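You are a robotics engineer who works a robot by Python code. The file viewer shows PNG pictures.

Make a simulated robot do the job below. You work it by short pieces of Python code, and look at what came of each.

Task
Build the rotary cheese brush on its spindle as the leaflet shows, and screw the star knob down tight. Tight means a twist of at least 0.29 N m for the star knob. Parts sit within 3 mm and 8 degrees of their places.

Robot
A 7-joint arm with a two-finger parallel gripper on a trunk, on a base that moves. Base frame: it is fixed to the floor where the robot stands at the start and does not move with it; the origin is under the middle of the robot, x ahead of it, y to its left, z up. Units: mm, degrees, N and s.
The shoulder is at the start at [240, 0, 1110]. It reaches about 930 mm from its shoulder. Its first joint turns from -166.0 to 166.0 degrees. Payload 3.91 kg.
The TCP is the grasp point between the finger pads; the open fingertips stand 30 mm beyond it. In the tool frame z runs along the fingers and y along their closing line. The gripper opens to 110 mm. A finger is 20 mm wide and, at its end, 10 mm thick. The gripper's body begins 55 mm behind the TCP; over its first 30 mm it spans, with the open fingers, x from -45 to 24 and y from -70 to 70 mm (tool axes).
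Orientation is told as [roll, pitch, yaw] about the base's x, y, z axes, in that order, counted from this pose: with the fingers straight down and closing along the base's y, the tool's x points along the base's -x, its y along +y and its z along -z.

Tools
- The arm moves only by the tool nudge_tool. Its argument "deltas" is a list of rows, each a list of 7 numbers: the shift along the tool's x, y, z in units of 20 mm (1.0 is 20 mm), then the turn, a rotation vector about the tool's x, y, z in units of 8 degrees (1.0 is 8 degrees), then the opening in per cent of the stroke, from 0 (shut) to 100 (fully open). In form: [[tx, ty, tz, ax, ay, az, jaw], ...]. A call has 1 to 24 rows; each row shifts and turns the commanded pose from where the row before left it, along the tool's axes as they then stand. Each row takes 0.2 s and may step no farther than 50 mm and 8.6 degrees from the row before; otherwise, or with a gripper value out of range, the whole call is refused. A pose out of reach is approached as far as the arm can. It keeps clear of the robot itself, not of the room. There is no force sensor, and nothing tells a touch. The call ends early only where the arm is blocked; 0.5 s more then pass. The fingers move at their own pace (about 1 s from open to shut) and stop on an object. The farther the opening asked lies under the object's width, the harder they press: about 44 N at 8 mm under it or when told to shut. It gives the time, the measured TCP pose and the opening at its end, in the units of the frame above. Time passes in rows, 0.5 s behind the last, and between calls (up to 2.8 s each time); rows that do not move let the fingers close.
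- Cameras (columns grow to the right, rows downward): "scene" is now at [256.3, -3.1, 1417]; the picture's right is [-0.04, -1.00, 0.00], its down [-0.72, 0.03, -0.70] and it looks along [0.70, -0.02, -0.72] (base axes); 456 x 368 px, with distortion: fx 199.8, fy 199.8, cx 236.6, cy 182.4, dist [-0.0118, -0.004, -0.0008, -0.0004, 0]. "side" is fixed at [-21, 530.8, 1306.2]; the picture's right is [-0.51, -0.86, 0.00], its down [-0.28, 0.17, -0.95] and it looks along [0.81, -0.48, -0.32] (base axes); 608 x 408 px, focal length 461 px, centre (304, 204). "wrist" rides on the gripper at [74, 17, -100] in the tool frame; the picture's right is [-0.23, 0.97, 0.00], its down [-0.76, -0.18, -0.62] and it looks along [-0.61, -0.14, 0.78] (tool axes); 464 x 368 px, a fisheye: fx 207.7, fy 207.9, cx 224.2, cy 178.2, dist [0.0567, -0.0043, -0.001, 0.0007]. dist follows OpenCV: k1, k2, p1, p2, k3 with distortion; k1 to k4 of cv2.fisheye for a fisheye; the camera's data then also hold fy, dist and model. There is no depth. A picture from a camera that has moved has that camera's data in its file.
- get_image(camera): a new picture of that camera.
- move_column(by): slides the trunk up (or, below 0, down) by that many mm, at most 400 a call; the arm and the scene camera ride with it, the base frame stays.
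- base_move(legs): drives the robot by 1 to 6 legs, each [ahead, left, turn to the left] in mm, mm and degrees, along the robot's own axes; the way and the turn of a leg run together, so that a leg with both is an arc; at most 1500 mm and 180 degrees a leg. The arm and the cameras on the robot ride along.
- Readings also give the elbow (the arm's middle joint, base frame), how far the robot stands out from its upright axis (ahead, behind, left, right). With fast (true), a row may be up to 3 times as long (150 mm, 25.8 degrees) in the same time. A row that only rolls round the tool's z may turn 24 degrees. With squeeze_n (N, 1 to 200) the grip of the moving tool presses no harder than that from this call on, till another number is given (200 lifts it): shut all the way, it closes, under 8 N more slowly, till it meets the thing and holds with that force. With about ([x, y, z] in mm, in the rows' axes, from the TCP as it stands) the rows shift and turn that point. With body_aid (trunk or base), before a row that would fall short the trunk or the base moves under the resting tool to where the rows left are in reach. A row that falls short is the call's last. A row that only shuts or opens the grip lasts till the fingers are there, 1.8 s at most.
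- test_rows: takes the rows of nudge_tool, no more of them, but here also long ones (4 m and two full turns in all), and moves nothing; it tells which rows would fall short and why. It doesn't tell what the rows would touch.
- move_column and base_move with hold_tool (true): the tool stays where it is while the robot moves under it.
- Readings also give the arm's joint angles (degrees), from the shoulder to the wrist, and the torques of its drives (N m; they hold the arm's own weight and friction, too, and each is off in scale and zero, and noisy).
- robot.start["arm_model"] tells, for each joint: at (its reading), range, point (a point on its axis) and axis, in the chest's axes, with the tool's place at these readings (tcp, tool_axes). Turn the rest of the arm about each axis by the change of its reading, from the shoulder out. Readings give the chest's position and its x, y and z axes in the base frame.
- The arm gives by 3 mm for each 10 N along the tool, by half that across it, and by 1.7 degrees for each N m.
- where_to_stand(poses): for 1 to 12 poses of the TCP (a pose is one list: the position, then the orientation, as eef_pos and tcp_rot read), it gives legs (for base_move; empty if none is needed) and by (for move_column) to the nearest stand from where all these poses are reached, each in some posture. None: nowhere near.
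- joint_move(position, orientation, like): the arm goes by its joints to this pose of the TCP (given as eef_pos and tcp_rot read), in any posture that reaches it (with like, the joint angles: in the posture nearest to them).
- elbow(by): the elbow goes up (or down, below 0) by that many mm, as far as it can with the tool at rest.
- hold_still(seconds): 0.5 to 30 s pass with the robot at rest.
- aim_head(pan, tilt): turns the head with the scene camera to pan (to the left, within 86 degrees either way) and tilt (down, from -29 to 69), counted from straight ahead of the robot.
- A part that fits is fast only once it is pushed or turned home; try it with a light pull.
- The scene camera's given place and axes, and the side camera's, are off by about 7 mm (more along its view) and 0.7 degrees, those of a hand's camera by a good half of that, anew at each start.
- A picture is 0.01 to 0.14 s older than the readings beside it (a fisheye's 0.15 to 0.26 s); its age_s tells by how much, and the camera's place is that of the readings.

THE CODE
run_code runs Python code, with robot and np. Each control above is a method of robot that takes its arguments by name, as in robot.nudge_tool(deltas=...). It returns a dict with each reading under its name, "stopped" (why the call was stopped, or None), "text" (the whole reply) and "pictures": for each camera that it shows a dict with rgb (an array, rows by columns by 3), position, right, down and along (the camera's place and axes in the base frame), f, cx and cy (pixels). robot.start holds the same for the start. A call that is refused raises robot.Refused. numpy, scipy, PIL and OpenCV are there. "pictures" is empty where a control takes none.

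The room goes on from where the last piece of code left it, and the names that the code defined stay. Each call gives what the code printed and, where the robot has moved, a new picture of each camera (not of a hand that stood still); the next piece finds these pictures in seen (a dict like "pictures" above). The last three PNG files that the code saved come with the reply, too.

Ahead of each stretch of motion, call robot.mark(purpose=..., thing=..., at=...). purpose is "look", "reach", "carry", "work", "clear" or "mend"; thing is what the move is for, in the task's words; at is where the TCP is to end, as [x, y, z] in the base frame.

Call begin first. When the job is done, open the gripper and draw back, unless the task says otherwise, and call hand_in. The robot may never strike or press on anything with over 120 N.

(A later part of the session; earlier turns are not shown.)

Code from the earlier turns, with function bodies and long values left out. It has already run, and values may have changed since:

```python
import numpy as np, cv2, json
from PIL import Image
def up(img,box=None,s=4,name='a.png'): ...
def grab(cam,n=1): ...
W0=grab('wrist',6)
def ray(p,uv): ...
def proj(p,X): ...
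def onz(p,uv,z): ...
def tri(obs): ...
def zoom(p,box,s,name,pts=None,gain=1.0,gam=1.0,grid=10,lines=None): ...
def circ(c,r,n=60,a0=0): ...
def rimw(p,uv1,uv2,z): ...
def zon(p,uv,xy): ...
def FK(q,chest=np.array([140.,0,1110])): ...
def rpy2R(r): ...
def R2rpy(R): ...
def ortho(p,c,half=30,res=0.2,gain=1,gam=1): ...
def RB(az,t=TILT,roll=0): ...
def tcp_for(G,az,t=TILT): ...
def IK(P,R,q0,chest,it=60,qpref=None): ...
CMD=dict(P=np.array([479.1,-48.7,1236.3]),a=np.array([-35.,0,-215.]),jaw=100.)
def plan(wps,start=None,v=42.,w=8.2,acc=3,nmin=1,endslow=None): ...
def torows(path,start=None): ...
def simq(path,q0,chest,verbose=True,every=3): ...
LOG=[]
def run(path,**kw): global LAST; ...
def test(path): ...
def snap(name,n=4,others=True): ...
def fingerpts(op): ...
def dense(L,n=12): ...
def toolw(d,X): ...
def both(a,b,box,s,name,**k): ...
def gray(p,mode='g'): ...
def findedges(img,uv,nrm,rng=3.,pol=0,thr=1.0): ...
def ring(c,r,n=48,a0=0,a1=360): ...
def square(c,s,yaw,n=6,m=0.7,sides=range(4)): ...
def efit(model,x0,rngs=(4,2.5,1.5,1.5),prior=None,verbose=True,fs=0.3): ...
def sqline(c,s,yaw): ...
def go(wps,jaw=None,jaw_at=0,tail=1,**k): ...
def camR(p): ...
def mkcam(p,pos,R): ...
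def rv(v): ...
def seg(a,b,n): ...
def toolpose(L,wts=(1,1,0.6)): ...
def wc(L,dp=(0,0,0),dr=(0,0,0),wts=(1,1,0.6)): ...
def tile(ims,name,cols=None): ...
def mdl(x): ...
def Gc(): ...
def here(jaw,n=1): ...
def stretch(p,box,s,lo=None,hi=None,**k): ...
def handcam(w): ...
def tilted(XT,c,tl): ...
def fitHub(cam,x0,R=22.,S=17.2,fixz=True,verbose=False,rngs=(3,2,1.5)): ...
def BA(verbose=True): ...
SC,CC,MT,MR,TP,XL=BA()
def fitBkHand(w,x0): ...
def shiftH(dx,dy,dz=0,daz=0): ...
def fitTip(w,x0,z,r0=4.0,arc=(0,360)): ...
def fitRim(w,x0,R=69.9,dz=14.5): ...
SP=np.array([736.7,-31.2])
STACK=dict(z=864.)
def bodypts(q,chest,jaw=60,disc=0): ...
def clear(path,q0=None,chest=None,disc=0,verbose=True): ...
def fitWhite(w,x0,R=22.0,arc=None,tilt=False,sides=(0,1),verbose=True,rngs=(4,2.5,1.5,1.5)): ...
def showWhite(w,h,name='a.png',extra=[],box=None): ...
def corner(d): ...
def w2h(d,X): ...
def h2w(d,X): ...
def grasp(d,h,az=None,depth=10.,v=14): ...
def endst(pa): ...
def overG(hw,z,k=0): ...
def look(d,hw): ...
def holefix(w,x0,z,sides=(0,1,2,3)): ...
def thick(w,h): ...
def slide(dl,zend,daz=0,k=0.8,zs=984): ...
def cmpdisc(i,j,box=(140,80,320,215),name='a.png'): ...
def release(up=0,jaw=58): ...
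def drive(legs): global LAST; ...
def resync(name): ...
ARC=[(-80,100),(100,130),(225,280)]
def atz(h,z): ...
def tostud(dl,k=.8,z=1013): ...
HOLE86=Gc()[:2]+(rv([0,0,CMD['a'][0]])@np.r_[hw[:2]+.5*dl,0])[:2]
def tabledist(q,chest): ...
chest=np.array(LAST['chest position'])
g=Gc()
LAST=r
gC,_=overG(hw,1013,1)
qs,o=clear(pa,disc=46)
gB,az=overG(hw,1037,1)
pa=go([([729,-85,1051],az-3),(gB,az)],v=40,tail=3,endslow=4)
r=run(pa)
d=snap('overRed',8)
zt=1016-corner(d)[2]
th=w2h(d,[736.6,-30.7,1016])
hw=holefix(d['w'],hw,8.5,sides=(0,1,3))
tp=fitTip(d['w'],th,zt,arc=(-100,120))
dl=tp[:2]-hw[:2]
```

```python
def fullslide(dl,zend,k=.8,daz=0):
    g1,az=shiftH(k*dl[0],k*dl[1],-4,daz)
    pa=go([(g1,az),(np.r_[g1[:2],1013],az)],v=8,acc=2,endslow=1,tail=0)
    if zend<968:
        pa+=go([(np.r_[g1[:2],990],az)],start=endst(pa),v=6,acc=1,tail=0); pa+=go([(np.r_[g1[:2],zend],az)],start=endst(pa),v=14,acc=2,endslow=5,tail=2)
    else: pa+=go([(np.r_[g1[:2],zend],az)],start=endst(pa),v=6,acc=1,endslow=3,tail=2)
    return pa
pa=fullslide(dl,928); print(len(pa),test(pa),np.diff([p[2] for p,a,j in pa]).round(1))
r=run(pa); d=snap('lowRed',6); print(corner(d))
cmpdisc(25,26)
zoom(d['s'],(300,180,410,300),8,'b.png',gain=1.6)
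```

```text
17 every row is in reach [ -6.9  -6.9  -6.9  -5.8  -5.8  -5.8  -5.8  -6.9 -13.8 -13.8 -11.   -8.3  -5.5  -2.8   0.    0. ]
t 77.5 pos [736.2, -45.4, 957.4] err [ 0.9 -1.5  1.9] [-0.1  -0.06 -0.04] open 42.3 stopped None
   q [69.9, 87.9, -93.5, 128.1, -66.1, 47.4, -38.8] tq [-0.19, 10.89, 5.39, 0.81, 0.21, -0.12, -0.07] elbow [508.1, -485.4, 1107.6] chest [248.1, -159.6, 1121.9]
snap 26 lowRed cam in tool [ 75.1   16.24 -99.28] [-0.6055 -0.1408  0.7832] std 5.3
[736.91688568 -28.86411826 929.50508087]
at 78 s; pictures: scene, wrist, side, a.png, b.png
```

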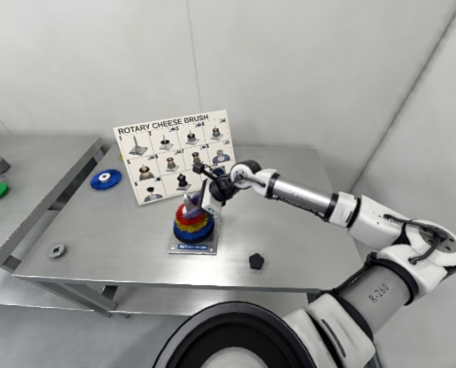

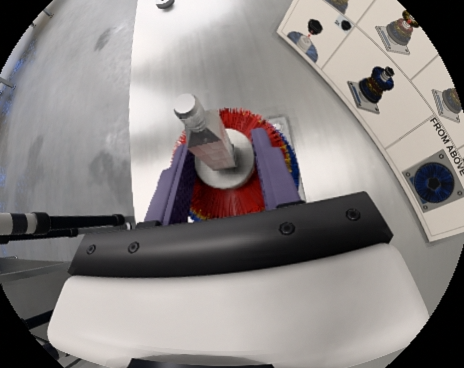

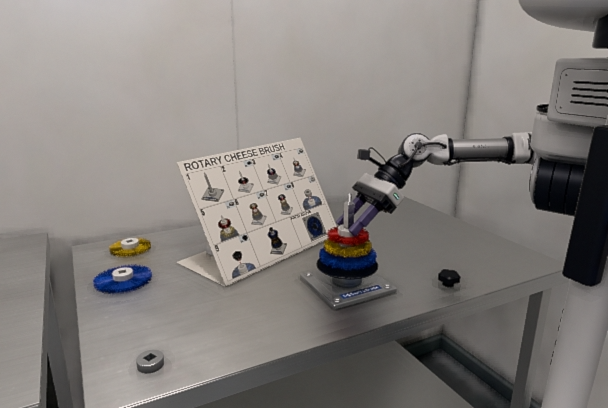

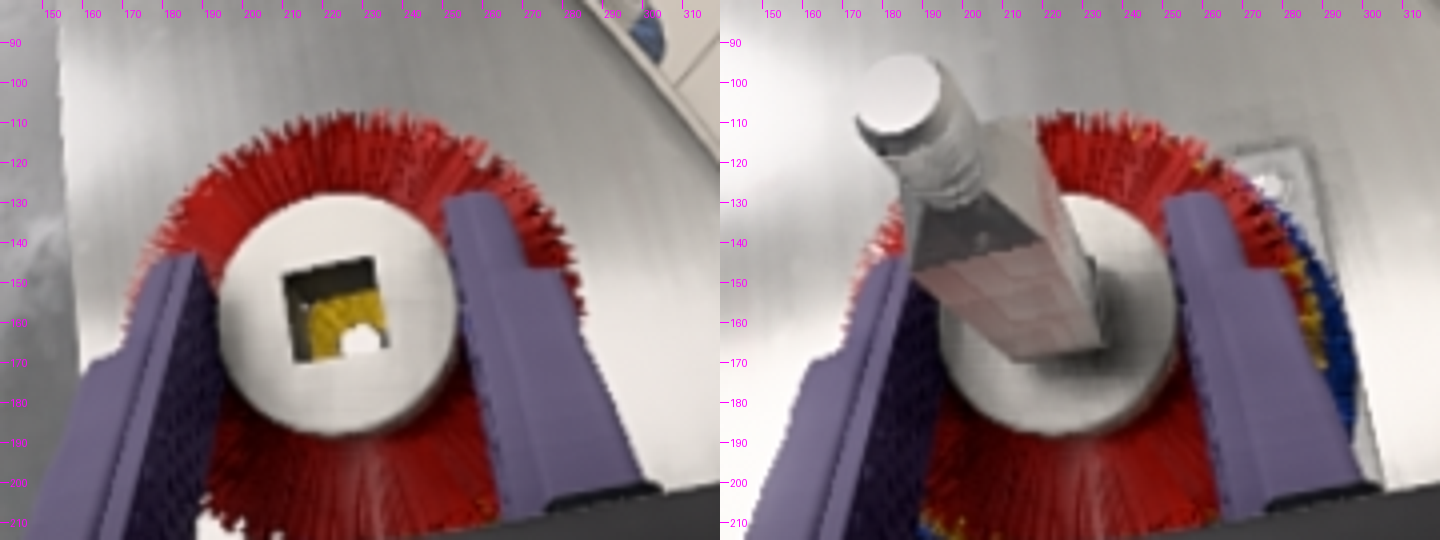

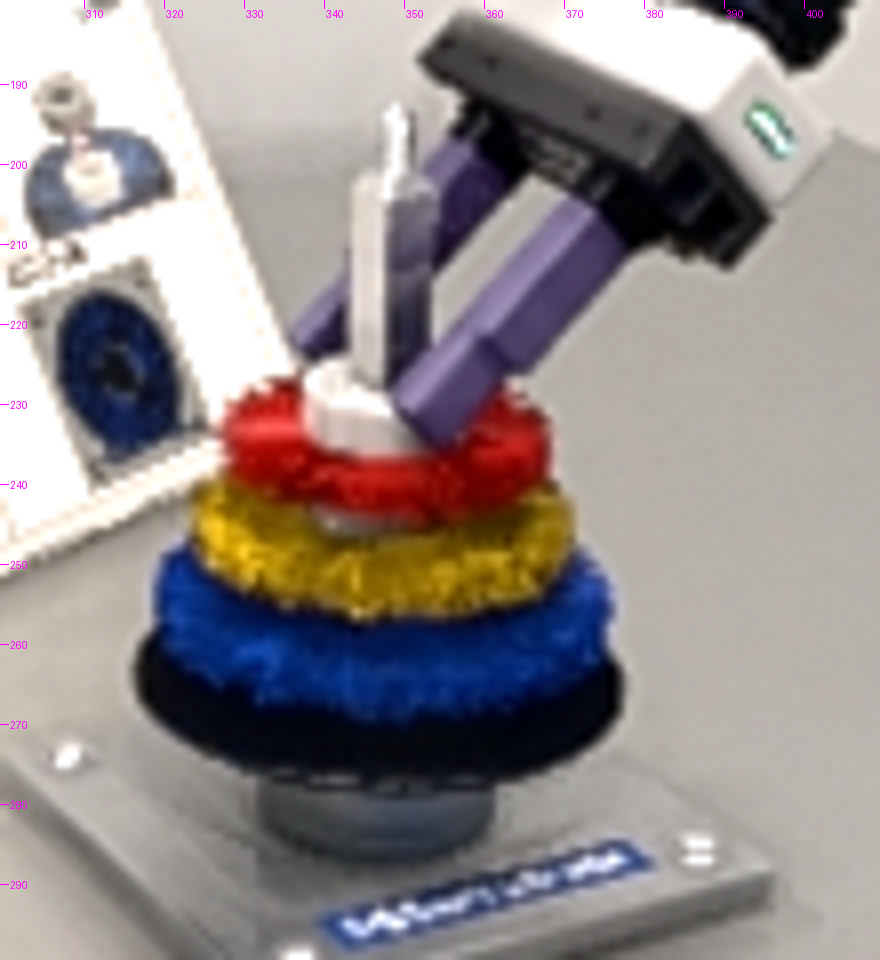

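```python
STACK['z']=937
for nm,cam in (('side',SC),('w13',wc(LOG[13])),('w14',wc(LOG[14]))):
    for k in ('yL','bF'):
        u=proj(cam,XL[k])[0]
        if u[1]>4: print(nm,k,u.round(0),end=' '); fitHub(cam,[*XL[k],3],verbose=True)
print('left table',onz(CC,[(0,232),(66,233),(135,124)],800).round(0))
st=dict(CMD); st['jaw']=58; chest=np.array(LAST['chest position'])
g,az=shiftH(-40,0,30)
p1=go([(g,az),([775,-150,1072],55)],start=st,v=36,tail=0); print(test(p1)); q1,o=clear(p1); print(o[:,:2].T.round(0))
for b,azp in (([40,600],-40),([40,640],-40)):
    ch2=chest+[*b,0]; st=endst(p1); st['P']=st['P']+[*b,0]
    p2=go([([1050,440,975],0),([1193,351,862],azp),([1193,351,813],azp)],start=st); q2,o=clear(p2,q1[-1],ch2); print('elbow',FK(q2[-1],ch2)[2][3].round(0),'j6',q2[:,5].round(0))
    p3=go([([1188,358,850],azp),([1050,410,900],azp),([880,370,985],-44),([765,60,1052],-48.6),([737,-31,1038],-48.6),([737,-31,953],-48.6),([710,0,980],-48.6)],start=endst(p2)); q3,o=clear(p3,q2[-1],ch2,disc=53); print('j6',q3[:,5].round(0),'leaf',o[:,2].round(0),FK(q3[-1],ch2)[2][3].round(0))
    p4=go([([820,280,960],-46),([1014,400,862],-44),([1014,400,813],-44)],start=endst(p3)); q4,o=clear(p4,q3[-1],ch2); print('j6',q4[:,5].round(0))
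```

```text
side yL [129. 241.] fit [1192.04  350.59   20.62   17.23] med res [(20, 0.12)]
side bF [122. 271.] fit [1015.21  400.71    2.19   15.77] med res [(20, 0.07)]
w13 bF [85. 50.] fit [1013.94  401.2    -5.85   16.53] med res [(20, 0.11)]
w14 bF [49. 55.] fit [1011.84  399.27   -8.63   17.13] med res [(20, 0.14)]
left table [[ 638.  821.  800.]
 [ 631.  579.  800.]
 [1374.  576.  800.]]
every row is in reach
9 rows; min spindle,stack,leaflet,table [ 16.  11. 204. 189.] at [0 0 0 0] end [ 99. 152. 281. 262.] ikerr 0.0
   qmin [ 71.  88. -93. 127. -65.  45. -44.] qmax [ 88. 103. -76. 129. -56.  56. -17.] qend [ 88. 103. -76. 129. -58.  45. -17.]
[[ 16.  22.  37.  49.  59.  71.  85.  94.  99.]
 [ 11.  23.  44.  67.  92. 114. 134. 146. 152.]]
17 rows; min spindle,stack,leaflet,table [260. 284. 113.  69.] at [ 8 10  9 15] end [319. 294. 125.  69.] ikerr 0.1
   qmin [  20.   86. -113.   45. -128.   26.  -14.] qmax [ 87. 119. -78. 129. -60.  63.  87.] qend [  20.   86. -113.   45. -128.   58.   87.]
elbow [ 736.  350. 1086.] j6 [43. 38. 30. 26. 30. 37. 44. 50. 54. 58. 61. 63. 63. 61. 59. 58. 58.]
27 rows; min spindle,stack,leaflet,table [-7. 19. 95. 82.] at [25 23 12  0] end [ -7.  42. 223. 236.] ikerr 0.0
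   qmin [  20.   88. -113.   47. -131.   60.   63.] qmax [ 120.  113.  -81.  137. -118.   94.  118.] qend [ 120.   97.  -90.  128. -128.   62.   69.]
j6 [60. 62. 68. 72. 76. 80. 83. 86. 89. 91. 94. 94. 93. 90. 87. 84. 80. 76. 72. 69. 65. 62. 61. 60. 62. 62. 62.] leaf [125. 126. 139. 142. 140. 140. 135. 117. 105. 100. 100.  96.  95. 100. 113. 131. 153. 173. 193. 213. 230. 231. 211. 200. 215. 223. 223.] [ 238.  115. 1168.]
18 rows; min spindle,stack,leaflet,table [35. 57. 95. 69.] at [ 0  1 11 17] end [213. 200. 150.  69.] ikerr 0.0
   qmin [  40.   85. -107.   97. -144.   64.   71.] qmax [ 120.   98.  -89.  144. -129.  100.  110.] qend [  40.   85. -107.   97. -144.   89.  110.]
j6 [ 64.  67.  72.  77.  83.  88.  93.  97.  99. 100. 100.  98.  96.  94.  91.  90.  89.  89.]
17 rows; min spindle,stack,leaflet,table [279. 297. 107.  69.] at [ 8 10  9 15] end [338. 312. 132.  69.] ikerr 0.1
   qmin [  23.   86. -113.   45. -127.   27.  -14.] qmax [ 88. 118. -78. 129. -60.  60.  85.] qend [  23.   86. -113.   45. -127.   56.   85.]
elbow [ 731.  370. 1085.] j6 [43. 38. 31. 27. 29. 35. 41. 46. 51. 54. 57. 60. 60. 59. 57. 56. 56.]
27 rows; min spindle,stack,leaflet,table [-7. 19. 95. 82.] at [25 23 12  0] end [ -7.  42. 223. 236.] ikerr 0.0
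   qmin [  24.   88. -113.   47. -129.   55.   58.] qmax [ 120.  113.  -83.  135. -116.   89.  115.] qend [ 120.   98.  -91.  122. -126.   57.   64.]
j6 [57. 60. 65. 70. 74. 77. 80. 83. 85. 87. 89. 89. 87. 85. 82. 78. 75. 71. 67. 64. 60. 57. 56. 55. 57. 57. 57.] leaf [132. 134. 144. 142. 140. 140. 135. 117. 105. 100. 100.  96.  95. 100. 113. 131. 153. 173. 193. 213. 230. 231. 211. 200. 215. 223. 223.] [ 239.  155. 1173.]
18 rows; min spindle,stack,leaflet,table [35. 57. 95. 69.] at [ 0  1 11 17] end [231. 216. 150.  69.] ikerr 0.0
   qmin [  45.   85. -107.   98. -145.   59.   66.] qmax [ 120.   99.  -90.  140. -127.   95.  108.] qend [  45.   85. -107.   98. -145.   86.  108.]
j6 [59. 62. 66. 71. 76. 82. 87. 91. 94. 95. 95. 94. 93. 91. 88. 87. 86. 86.]
at 78 s; pictures: scene, wrist, side
```

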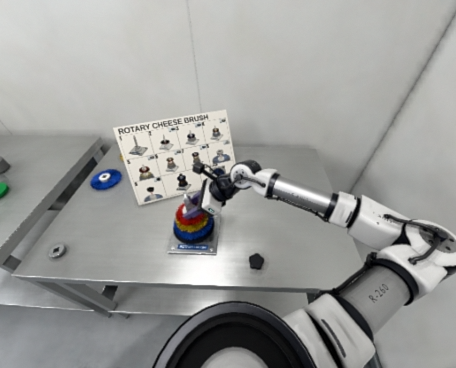

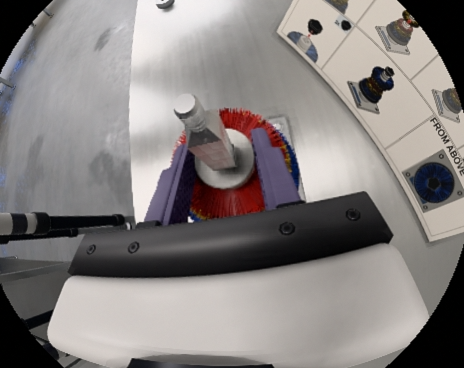

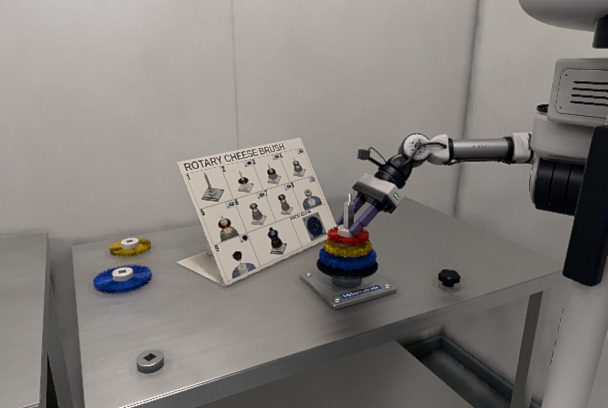

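```python
c=wc(LOG[20])
zoom(LOG[20]['w'],(0,0,260,368),3,'a.png',grid=20,lines=[proj(c,circ([150,470,0],340)),proj(c,circ([110,-160,0],340)),proj(c,dense([[-21,531,0],[-21,531,1306]],30))])
```

```text
at 78 s; pictures: a.png
```

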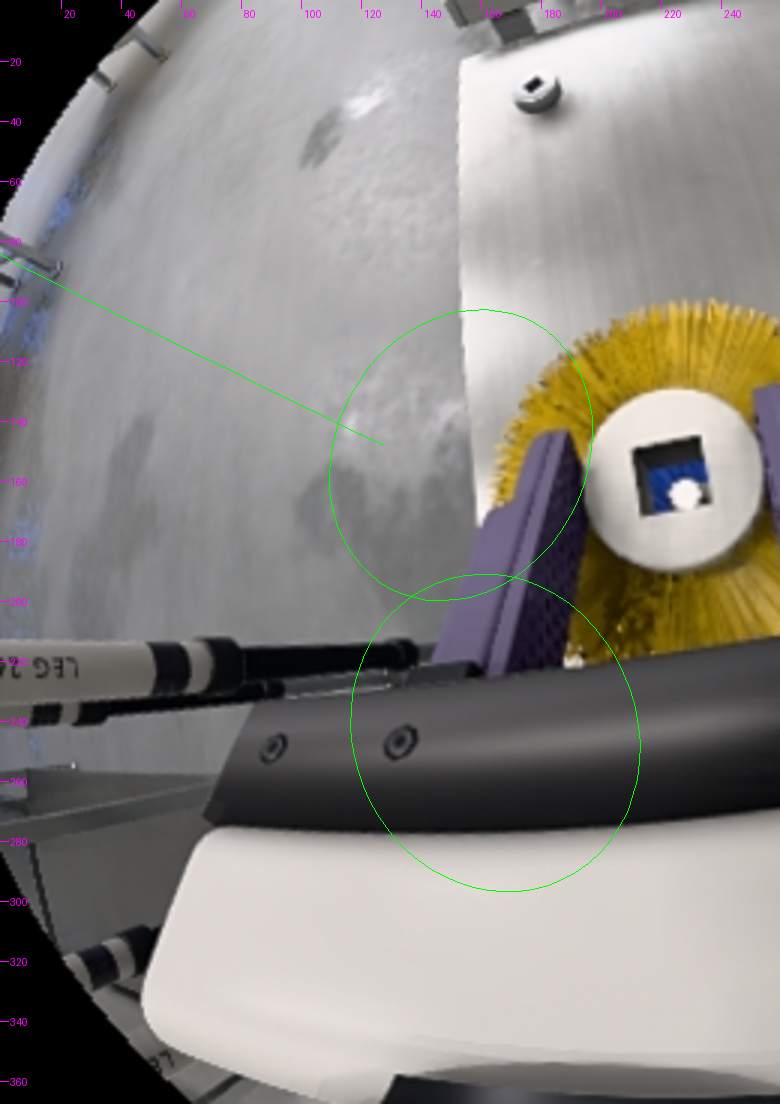

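```python
robot.mark(purpose='clear',thing='red brush disc',at=[766,-163,1100])
release(0)
g,az=shiftH(-40,0,30)
pa=go([(g,az),([775,-150,1072],50)],v=38,tail=0); print(test(pa)); r=run(pa)
S_=bodypts(r['joint angles'],np.array(r['chest position'])); print('lowest arm point beyond x 640:',(S_[S_[:,0]+S_[:,3]>640][:,2]-S_[S_[:,0]+S_[:,3]>640][:,3]).min(),'max x',(S_[:,0]+S_[:,3]).max())
s_=grab('side',3); zoom(s_,(310,185,390,295),8,'a.png',gain=1.6,lines=[proj(SC,circ([*SP,z],22)) for z in (937,)])
if (S_[S_[:,0]+S_[:,3]>640][:,2]-S_[S_[:,0]+S_[:,3]>640][:,3]).min()>1045:
    robot.mark(purpose='reach',thing='second yellow brush disc',at=[1181,361,840])
    r=drive([[45,620,0]])
    d=resync('afterDrive2')
```

```text
t 78.3 pos [735.8, -43.9, 956.8] err [ 0.5 -0.   1.3] [ 0.2  -0.08  0.26] open 64.3 stopped None
   q [69.7, 87.6, -93.5, 127.8, -65.8, 47.7, -39.4] tq [-0.07, 11.36, 5.32, 0.67, 0.11, -0.18, -0.04] elbow [506.4, -484.8, 1101.7] chest [248.1, -159.7, 1121.8]
every row is in reach
t 80.6 pos [764.5, -161.5, 1100.4] err [-0.5  0.5  0.9] [-0.19  0.24  0.27] open 64.3 stopped None
   q [89.9, 106.3, -76.3, 131.5, -61.3, 41.8, -10.2] tq [-0.3, 9.81, 5.74, -4.24, 0.04, -0.64, 0.06] elbow [382.6, -503.8, 1230.0] chest [247.9, -160.2, 1122.1]
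lowest arm point beyond x 640: 1075.6337982981083 max x 814.6034518410692
time_s: 85.7
eef_pos: [808.3, 462.8, 1100.7]
tcp_rot: [0.1, 47.7, -129.5]
opening: 64.3
joint angles: [89.9, 106.3, -76.3, 131.4, -61.3, 41.8, -10.3]
joint torques: [-0.16, 10.07, 5.68, -4.32, 0.08, -0.58, 0.02]
elbow: [429.2, 120.9, 1230.9]
trunk travel left (down, up): [-637.0, 45.0]
robot x, y, heading: [149.2, 460.6, 0.4]
stands out: [708.0, 340.0, 340.0, 419.0]
chest position: [291.4, 464.2, 1121.2]
chest axes: [[1.0, 0.0047, 0.0], [-0.0047, 1.0, -0.0006], [0.0, 0.0006, 1.0]]
head pan, tilt: [-2.0, 45.8]
cmd by odometry [ 806.   464.4 1099.5] reading [808.3, 462.8, 1100.7]
snap 27 afterDrive2 cam in tool [ 74.39  17.56 -99.79] [-0.6055 -0.1435  0.7827] std 7.6
rot diff [-0.22  0.14  0.06] pos diff [ 2.8 -1.5  1.2]
at 86 s; pictures: scene, wrist, side, a.png
```

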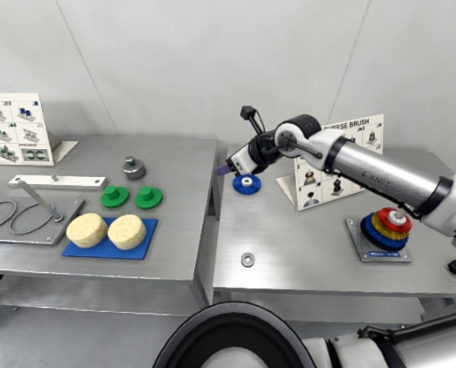

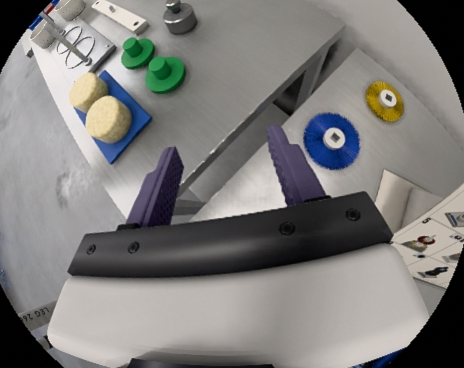

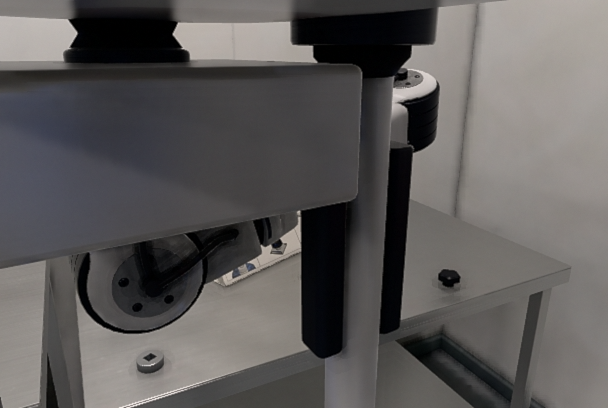

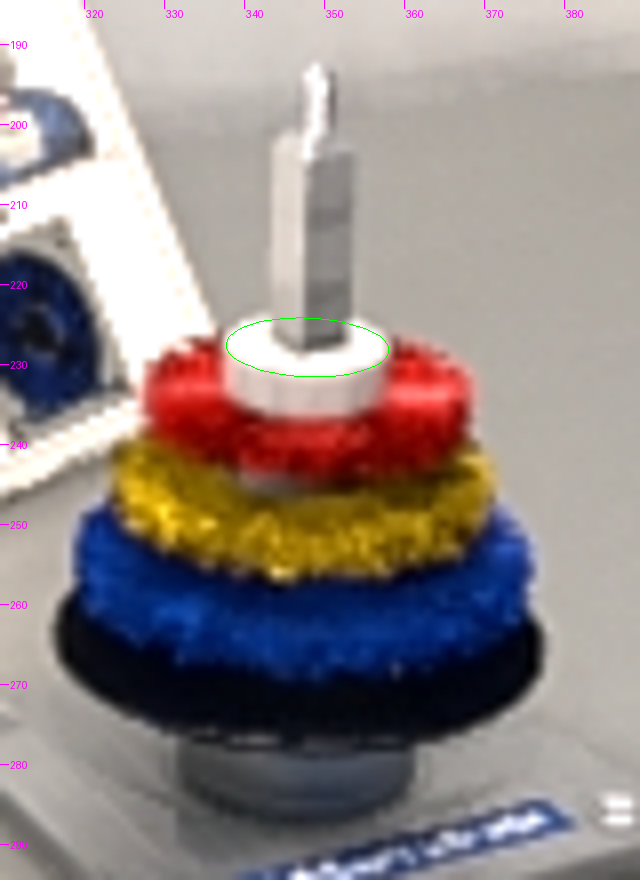

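```python
d=LOG[27]; c=wc(d); chest=np.array(LAST['chest position'])
fy=fitHub(c,[*XL['yL'],15],verbose=True); fb=fitHub(c,[*XL['bF'],-3],verbose=True)
Image.fromarray(np.hstack([ortho(c,[*fy[:2],822.5],60,.2),ortho(c,[*fb[:2],822.5],60,.2)])).save('a.png')
for azp in (fy[2]-45,):
    pa=go([([1050,440,975],0),([fy[0],fy[1],862],azp)],tail=3); print(azp,test(pa)); q2,o=clear(pa); print('elbow',FK(q2[-1],chest)[2][3].round(0),'j6',q2[:,5].round(0),o[:,2].round(0))
    print([FK(q,chest)[2][3].round(0).tolist() for q in q2[::2]])
```

```text
fit [1195.09  353.32   15.06   16.23] med res [(20, 0.08)]
fit [1016.17  403.83   -2.58   16.16] med res [(20, 0.04)]
-29.942352434144155 every row is in reach
17 rows; min spindle,stack,leaflet,table [261. 274. 105. 118.] at [ 9 10 16 13] end [293. 281. 105. 118.] ikerr 0.1
   qmin [  30.   91. -110.   57. -128.   29.   -7.] qmax [ 89. 119. -78. 131. -63.  56.  80.] qend [  30.   91. -110.   57. -127.   54.   79.]
elbow [ 721.  315. 1118.] j6 [39. 34. 29. 29. 35. 41. 46. 50. 53. 55. 56. 55. 55. 54. 54. 54. 54.] [219. 205. 185. 166. 148. 131. 119. 114. 111. 109. 112. 114. 107. 105. 105. 105. 105.]
[[434.0, 125.0, 1241.0], [472.0, 152.0, 1286.0], [535.0, 169.0, 1274.0], [599.0, 191.0, 1236.0], [652.0, 227.0, 1201.0], [690.0, 265.0, 1163.0], [716.0, 305.0, 1126.0], [721.0, 315.0, 1118.0], [721.0, 315.0, 1118.0]]
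at 86 s; pictures: scene, wrist, side, a.png
```

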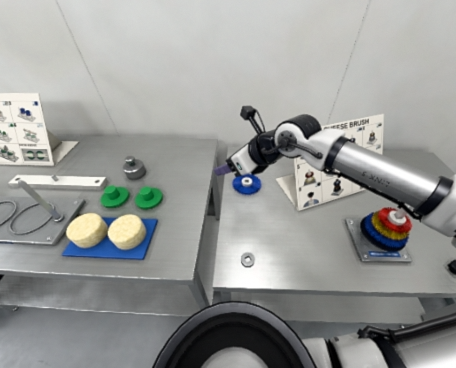

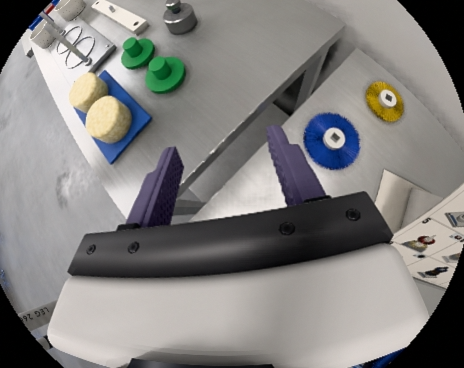

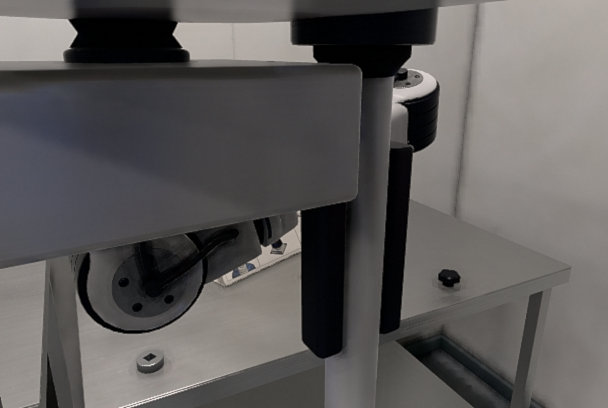

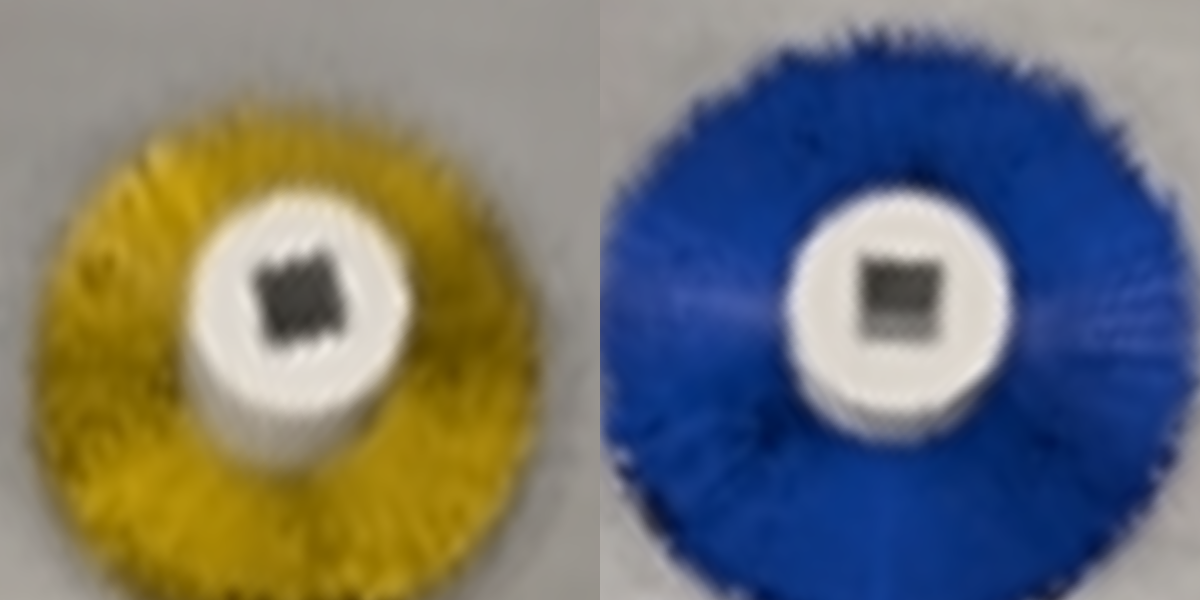

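```python
pa=go([([1050,440,975],0),([1194,352.5,862],-30)],tail=3)
r=run(pa); d=snap('preYL',8)
h=fitWhite(d['w'],[*w2h(d,[1194,352.5,822.5]),45],R=21.85,arc=ARC,sides=(0,3)); print(h2w(d,h[:3])); showWhite(d['w'],h)
```

```text
t 89.2 pos [1179.8, 359.4, 889.1] err [-0.7 -0.9 -0.4] [-0.24  0.25  0.03] open 64.3 stopped None
   q [30.9, 89.9, -105.7, 58.1, -129.6, 56.4, 76.6] tq [-0.15, 21.11, 5.2, -1.64, -0.67, -0.11, 0.07] elbow [718.0, 310.9, 1103.3] chest [292.2, 463.0, 1115.7]
snap 28 preYL cam in tool [  74.34   16.33 -100.15] [-0.6071 -0.1435  0.7816] std 5.9
fit [  0.32  -1.19 -38.51  41.15  17.08] med res [(30, 0.05), (5, 0.09), (9, 0.1), (18, 0.03)]
[1193.24955916  350.66890478  823.23415191]
at 89 s; pictures: scene, wrist, side, a.png
```

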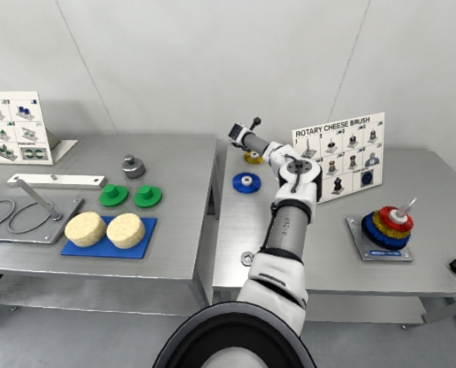

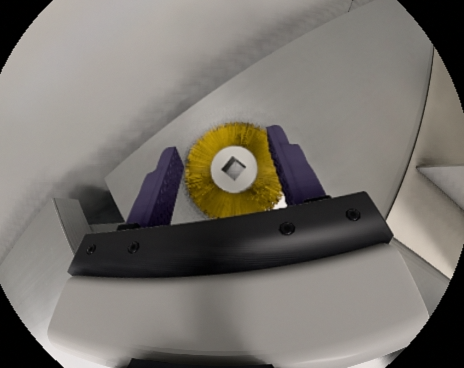

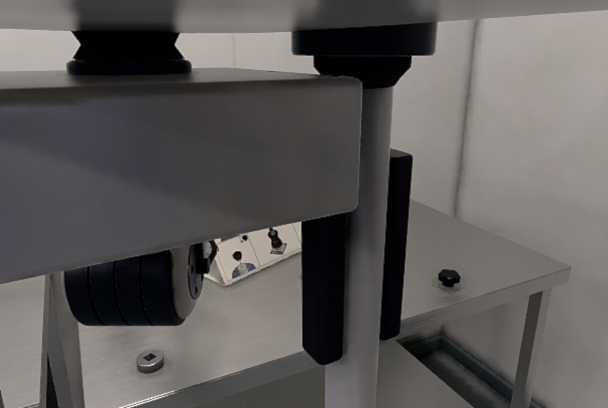

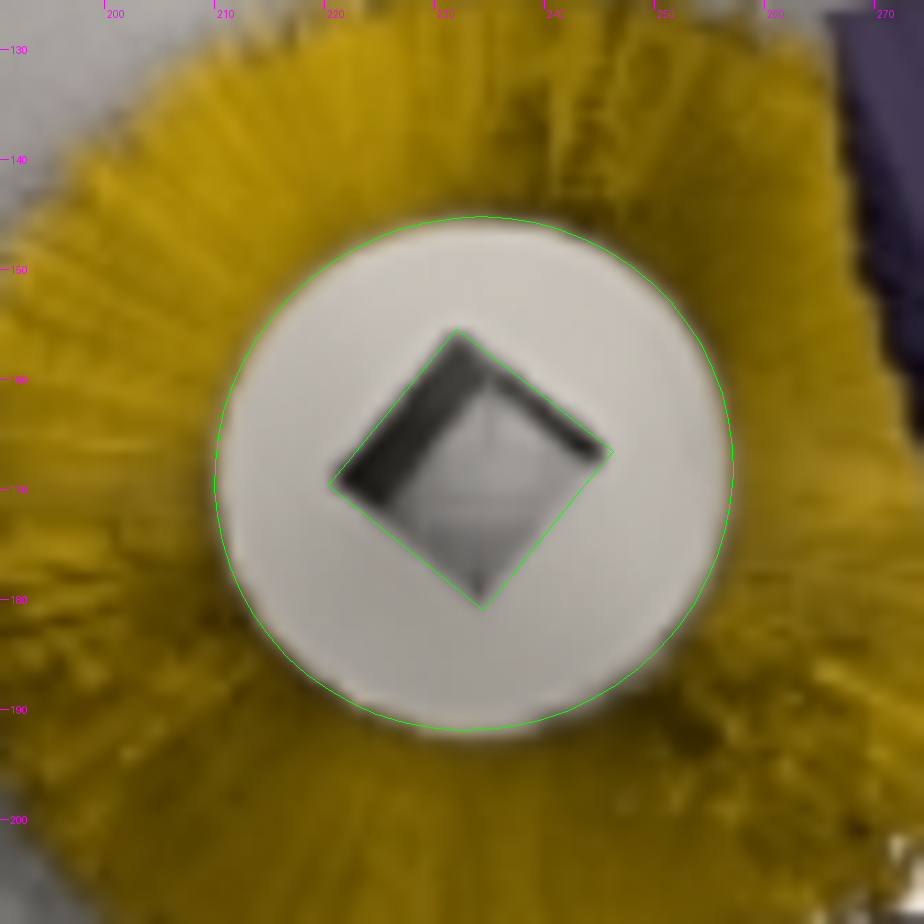

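```python
h=atz(h,822.5-corner(d)[2])
pa=grasp(d,h,az=CMD['a'][0]+h[3]-45); print(test(pa)); clear(pa)
r=run(pa); d=snap('gripYL',8)
hw=fitWhite(d['w'],[0,0,9,45],R=21.85,arc=[(-70,70),(110,135),(225,250)],sides=(0,3)); print(corner(d)); showWhite(d['w'],hw)
hw=atz(hw,8.5); g=Gc(); chest=np.array(LAST['chest position'])
pa=go([(g+[-4,4,35],CMD['a'][0]),([1060,425,960],-38),([905,410,1052],-44)],tail=0); print(test(pa)); q1,o=clear(pa,disc=53); print(o[:,2].round(0))
b=np.array([-110,-292,0.]); 
for fr in (.25,.5,.75,1):
    st=endst(pa); clear([(st['P']+fr*b,st['a'],0)],q1[-1],chest+fr*b,disc=53)
st=endst(pa); st['P']=st['P']+b; gB,az=overG(hw,1037)
p2=go([([755,10,1050],az),(gB,az),(np.r_[gB[:2],953],az),(np.r_[gB[:2],980]+[-27,30,0],az)],start=st); q2,o=clear(p2,q1[-1],chest+b)
p3=go([([720,130,985],-30),([870,350,930],-10),([1015,402,862],-2.6),([1015,402,813],-2.6)],start=endst(p2)); q3,o=clear(p3,q2[-1],chest+b); print(o[:,0].round(0),o[:,2].round(0))
```

```text
hub [1193.4  350.6  822.5] off [-0.3 -0.5 -0.3] target [1193.5  350.9  812.6] -33.84987689166005
every row is in reach
8 rows; min spindle,stack,leaflet,table [286. 270. 105.  68.] at [0 0 0 4] end [296. 271. 111.  68.] ikerr 0.0
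   qmin [  27.   86. -108.   53. -133.   56.   78.] qmax [  30.   89. -106.   58. -130.   57.   82.] qend [  27.   86. -108.   53. -133.   56.   82.]
t 91.9 pos [1178.1, 359.3, 840.6] err [-2.5 -0.2  0.5] [-0.06 -0.08 -0.05] open 42.7 stopped None
   q [27.9, 85.5, -107.5, 53.4, -133.5, 56.1, 82.2] tq [-0.26, 19.38, 4.2, -1.5, -0.25, 0.08, 0.02] elbow [724.0, 327.3, 1075.8] chest [292.0, 463.0, 1115.7]
snap 29 gripYL cam in tool [  73.7    16.27 -101.29] [-0.6047 -0.1424  0.7836] std 4.3
fit [ 2.74  0.17  9.03 44.21 17.14] med res [(23, 0.08), (4, 0.19), (4, 0.28), (18, 0.02)]
[1191.56154451  351.04729666  813.19355045]
every row is in reach
12 rows; min spindle,stack,leaflet,table [276. 271. 111.  82.] at [6 0 0 0] end [288. 321. 131. 256.] ikerr 0.0
   qmin [  28.   87. -107.   54. -133.   57.   82.] qmax [  55.  111.  -85.  122. -115.  101.  109.] qend [  55.  111.  -85.  122. -115.  101.  109.]
[111. 113. 127. 133. 135. 140. 144. 130. 122. 123. 128. 131.]
1 rows; min spindle,stack,leaflet,table [255. 298.  92. 256.] at [0 0 0 0] end [255. 298.  92. 256.] ikerr 0.0
   qmin [  55.  111.  -85.  122. -115.  101.  109.] qmax [  55.  111.  -85.  122. -115.  101.  109.] qend [  55.  111.  -85.  122. -115.  101.  109.]
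1 rows; min spindle,stack,leaflet,table [239. 229.  87. 256.] at [0 0 0 0] end [239. 229.  87. 256.] ikerr 0.0
   qmin [  55.  111.  -85.  122. -115.  101.  109.] qmax [  55.  111.  -85.  122. -115.  101.  109.] qend [  55.  111.  -85.  122. -115.  101.  109.]
1 rows; min spindle,stack,leaflet,table [177. 167. 117. 256.] at [0 0 0 0] end [177. 167. 117. 256.] ikerr 0.0
   qmin [  55.  111.  -85.  122. -115.  101.  109.] qmax [  55.  111.  -85.  122. -115.  101.  109.] qend [  55.  111.  -85.  122. -115.  101.  109.]
1 rows; min spindle,stack,leaflet,table [101. 123. 158. 256.] at [0 0 0 0] end [101. 123. 158. 256.] ikerr 0.0
   qmin [  55.  111.  -85.  122. -115.  101.  109.] qmax [  55.  111.  -85.  122. -115.  101.  109.] qend [  55.  111.  -85.  122. -115.  101.  109.]
10 rows; min spindle,stack,leaflet,table [-10.  34. 206. 212.] at [5 6 0 6] end [ 23.  58. 265. 236.] ikerr 0.0
   qmin [  57.  102.  -94.  123. -131.   92.  101.] qmax [  81.  110.  -81.  139. -115.  101.  110.] qend [  78.  104.  -89.  139. -126.   96.  110.]
18 rows; min spindle,stack,leaflet,table [33. 59. 90. 69.] at [ 0  0 13 17] end [131. 139. 102.  69.] ikerr 0.0
   qmin [  12.   86. -106.   71. -139.   58.   82.] qmax [  77.  104.  -88.  143. -125.   96.  110.] qend [  12.   86. -106.   71. -139.   58.   84.]
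[ 33.  56.  95. 136. 169. 192. 184. 170. 154. 143. 135. 130. 130. 133. 134. 131. 131. 131.] [262. 254. 240. 225. 205. 182. 161. 144. 130. 122. 121. 114.  95.  90.  97. 101. 102. 102.]
at 92 s; pictures: scene, wrist, side, a.png
```

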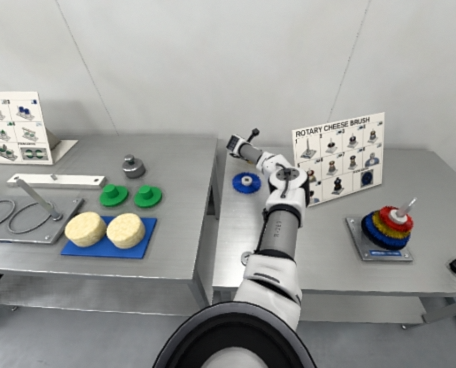

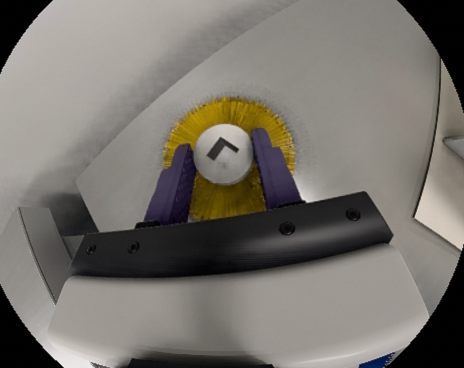

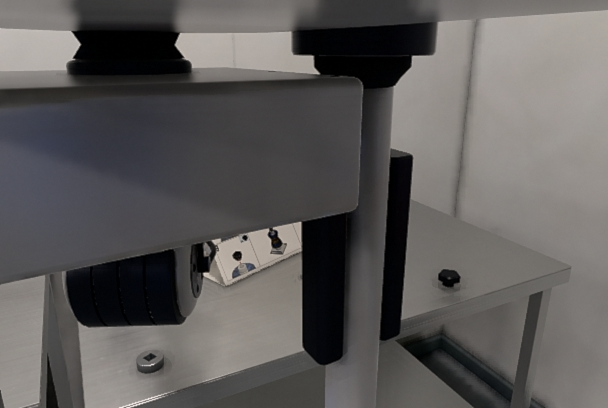

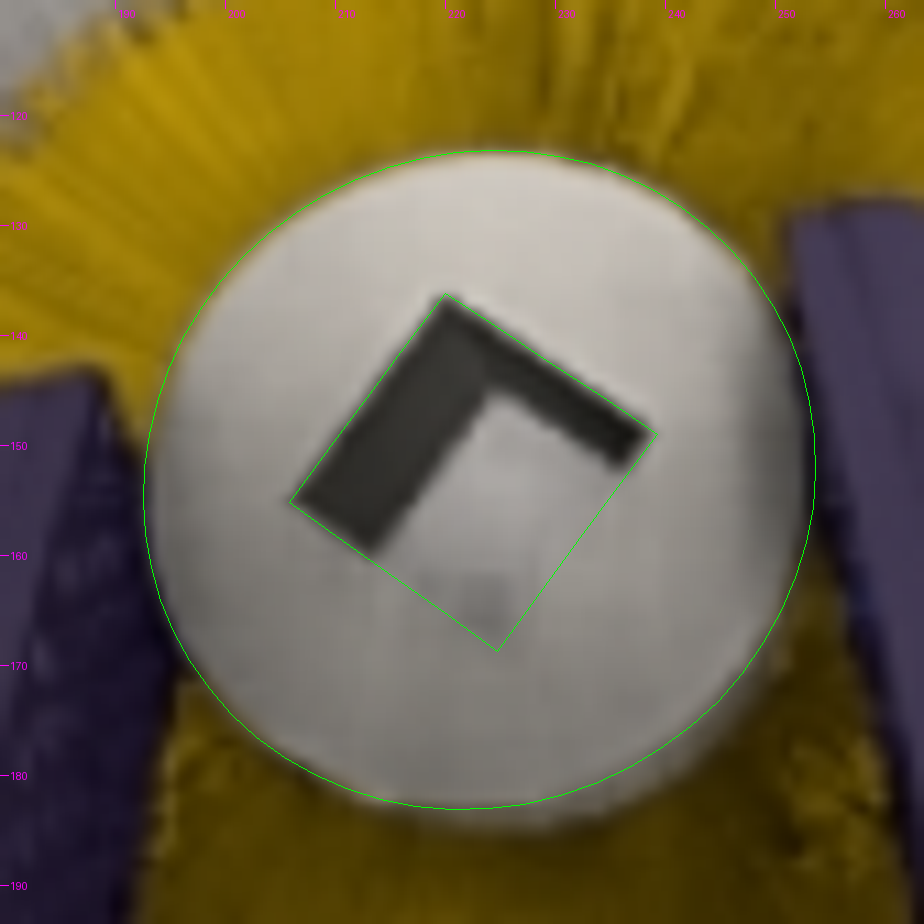

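```python
robot.mark(purpose='carry',thing='second yellow brush disc',at=[724,-17,981])
pa=go([(g+[-3,3,35],CMD['a'][0]),([1060,425,960],-38),([905,410,1052],-44)],v=38,acc=4,tail=0)
r=run(pa); d=snap('liftYL',4)
h2=fitWhite(d['w'],hw,R=21.85,arc=[(-70,70),(110,135),(225,250)],sides=(0,3))
cmpdisc(29,30)
if abs(r['opening']-42.7)<1 and np.linalg.norm(h2[:2]-hw[:2])<1.5:
    r=drive([[-110,-292,0]]); d=resync('afterDrive3')
```

```text
t 95.3 pos [893.4, 418.8, 1079.9] err [-0.4 -2.   0.4] [-0.03  0.16  0.15] open 42.7 stopped None
   q [55.8, 113.8, -86.0, 122.1, -112.6, 97.9, 110.0] tq [-0.8, 12.58, 5.77, -4.58, -0.82, 0.23, -0.02] elbow [605.6, 210.1, 1261.7] chest [290.7, 463.0, 1114.5]
snap 30 liftYL cam in tool [  72.84   16.67 -100.86] [-0.6061 -0.1416  0.7826] std 1.8
fit [ 2.77  0.22  8.94 44.13 16.99] med res [(23, 0.06), (4, 0.11), (4, 0.3), (18, 0.05)]
time_s: 98.2
eef_pos: [785.7, 132.1, 1078.6]
tcp_rot: [0.3, 48.0, 136.2]
opening: 42.7
joint angles: [55.8, 113.8, -86.1, 122.1, -112.6, 97.9, 109.9]
joint torques: [-0.3, 12.96, 5.8, -4.72, -0.8, 0.33, 0.07]
elbow: [496.5, -72.9, 1263.5]
trunk travel left (down, up): [-629.0, 53.0]
robot x, y, heading: [42.2, 176.2, 0.2]
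stands out: [785.0, 340.0, 340.0, 340.0]
chest position: [184.1, 180.1, 1113.6]
chest axes: [[1.0, 0.0018, -0.0003], [-0.0018, 1.0, -0.0004], [0.0003, 0.0004, 1.0]]
head pan, tilt: [-2.0, 45.8]
cmd by odometry [ 786.5  134.  1079.5] reading [785.7, 132.1, 1078.6]
snap 31 afterDrive3 cam in tool [  72.75   17.   -103.09] [-0.6071 -0.1437  0.7815] std 4.4
rot diff [-0.11  0.12  0.21] pos diff [-1.9 -0.9 -0.4]
at 98 s; pictures: scene, wrist, side, a.png
```

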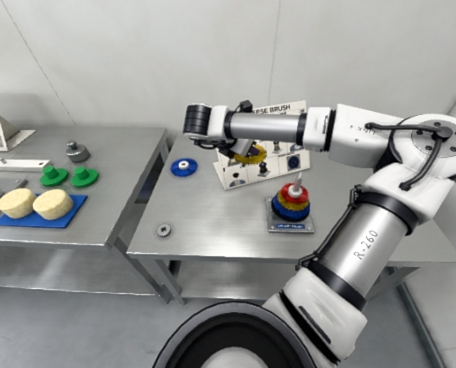

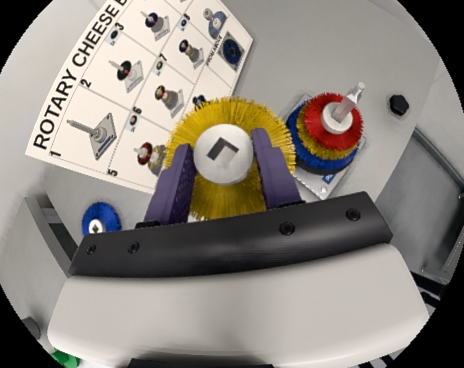

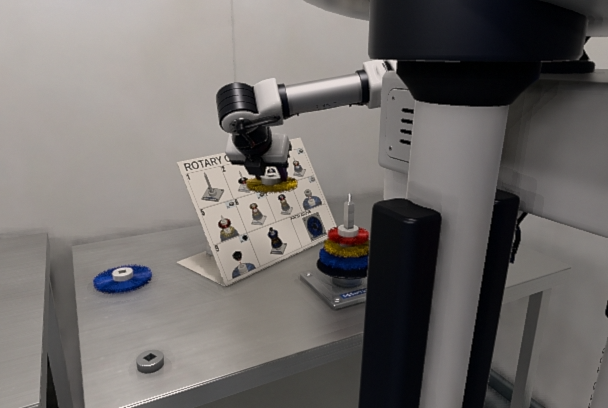

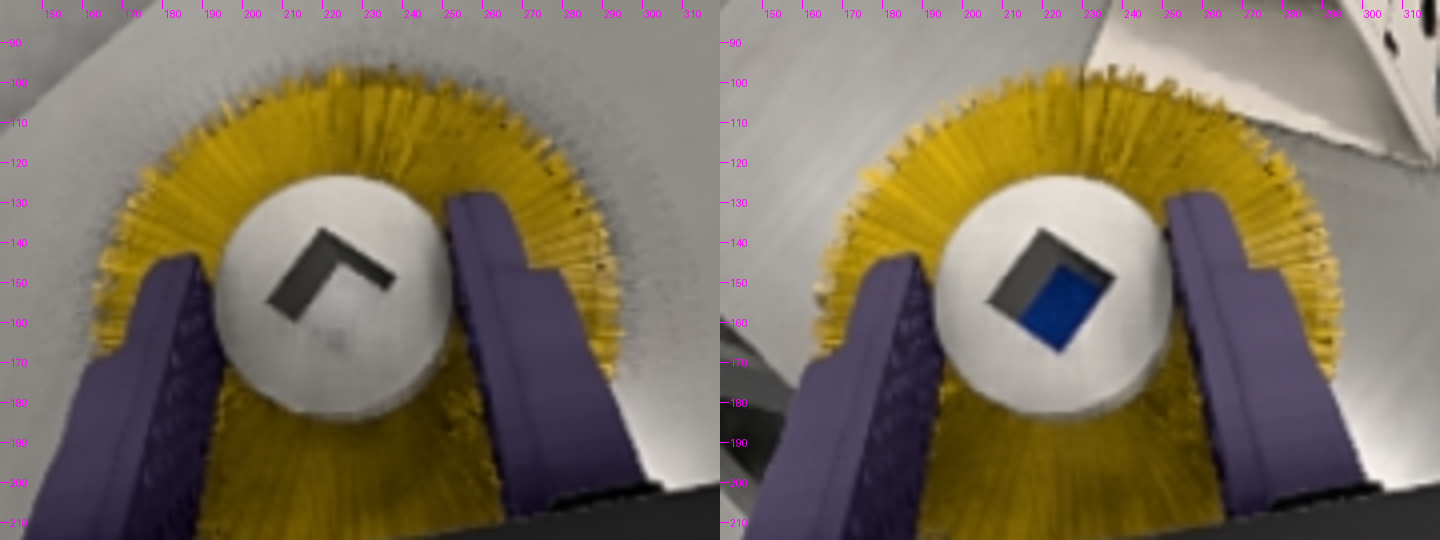

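```python
hw=holefix(LOG[30]['w'],hw,8.7); HOLE=np.array([736.7,-30.8]); CMD['a'][0]+=0.15
gB,az=overG(hw,1037)
pa=go([([748,15,1050],az),(gB,az)],v=38,tail=3,endslow=4); print(test(pa)); qs,o=clear(pa,disc=53); print(o[:,0].round(0))
r=run(pa); d=snap('overYL',8); print(corner(d),Gc())
zt=1016-corner(d)[2]; th=w2h(d,[736.6,-30.7,1016]); print(th)
hw=holefix(d['w'],hw,8.7,sides=(0,1,3))
tp=fitTip(d['w'],th,zt,arc=(-100,120)); dl=tp[:2]-hw[:2]; print(dl)
showWhite(d['w'],hw,extra=[proj(handcam(W0),circ([tp[0],tp[1],zt],4.1))])
```

```text
fit [ 2.99  0.3  44.38 16.81] med res [(36, 0.04)]
every row is in reach
10 rows; min spindle,stack,leaflet,table [ 18.  99. 164. 254.] at [4 7 0 0] end [ 23.  99. 239. 254.] ikerr 0.0
   qmin [  58.  107.  -85.  124. -119.   92.   99.] qmax [  83.  113.  -81.  132. -113.   99.  110.] qend [  83.  107.  -82.  132. -119.   92.   99.]
[93. 69. 37. 20. 18. 23. 23. 23. 23. 23.]
t 100.2 pos [724.2, -17.5, 1065.2] err [ 0.2 -0.3  0.7] [ 0.1   0.18 -0.09] open 42.7 stopped None
   q [82.4, 106.8, -81.7, 131.3, -119.3, 92.2, 98.7] tq [-0.35, 12.16, 6.1, -3.34, -0.8, 0.15, 0.06] elbow [361.3, -159.8, 1224.3] chest [181.6, 178.2, 1114.1]
snap 32 overYL cam in tool [  73.3    17.48 -100.01] [-0.6067 -0.1417  0.7822] std 4.5
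[ 734.35119835  -29.07468744 1037.22883365] [ 734.46996689  -28.77881736 1037.        ]
[  2.76675295   0.61031083 -21.22109155]
fit [ 3.    0.27 44.42 16.79] med res [(27, 0.03)]
fit [2.63 0.69 3.84] med res [(36, 0.18)]
[-0.37483013  0.42119587]
at 100 s; pictures: scene, wrist, side, a.png
```

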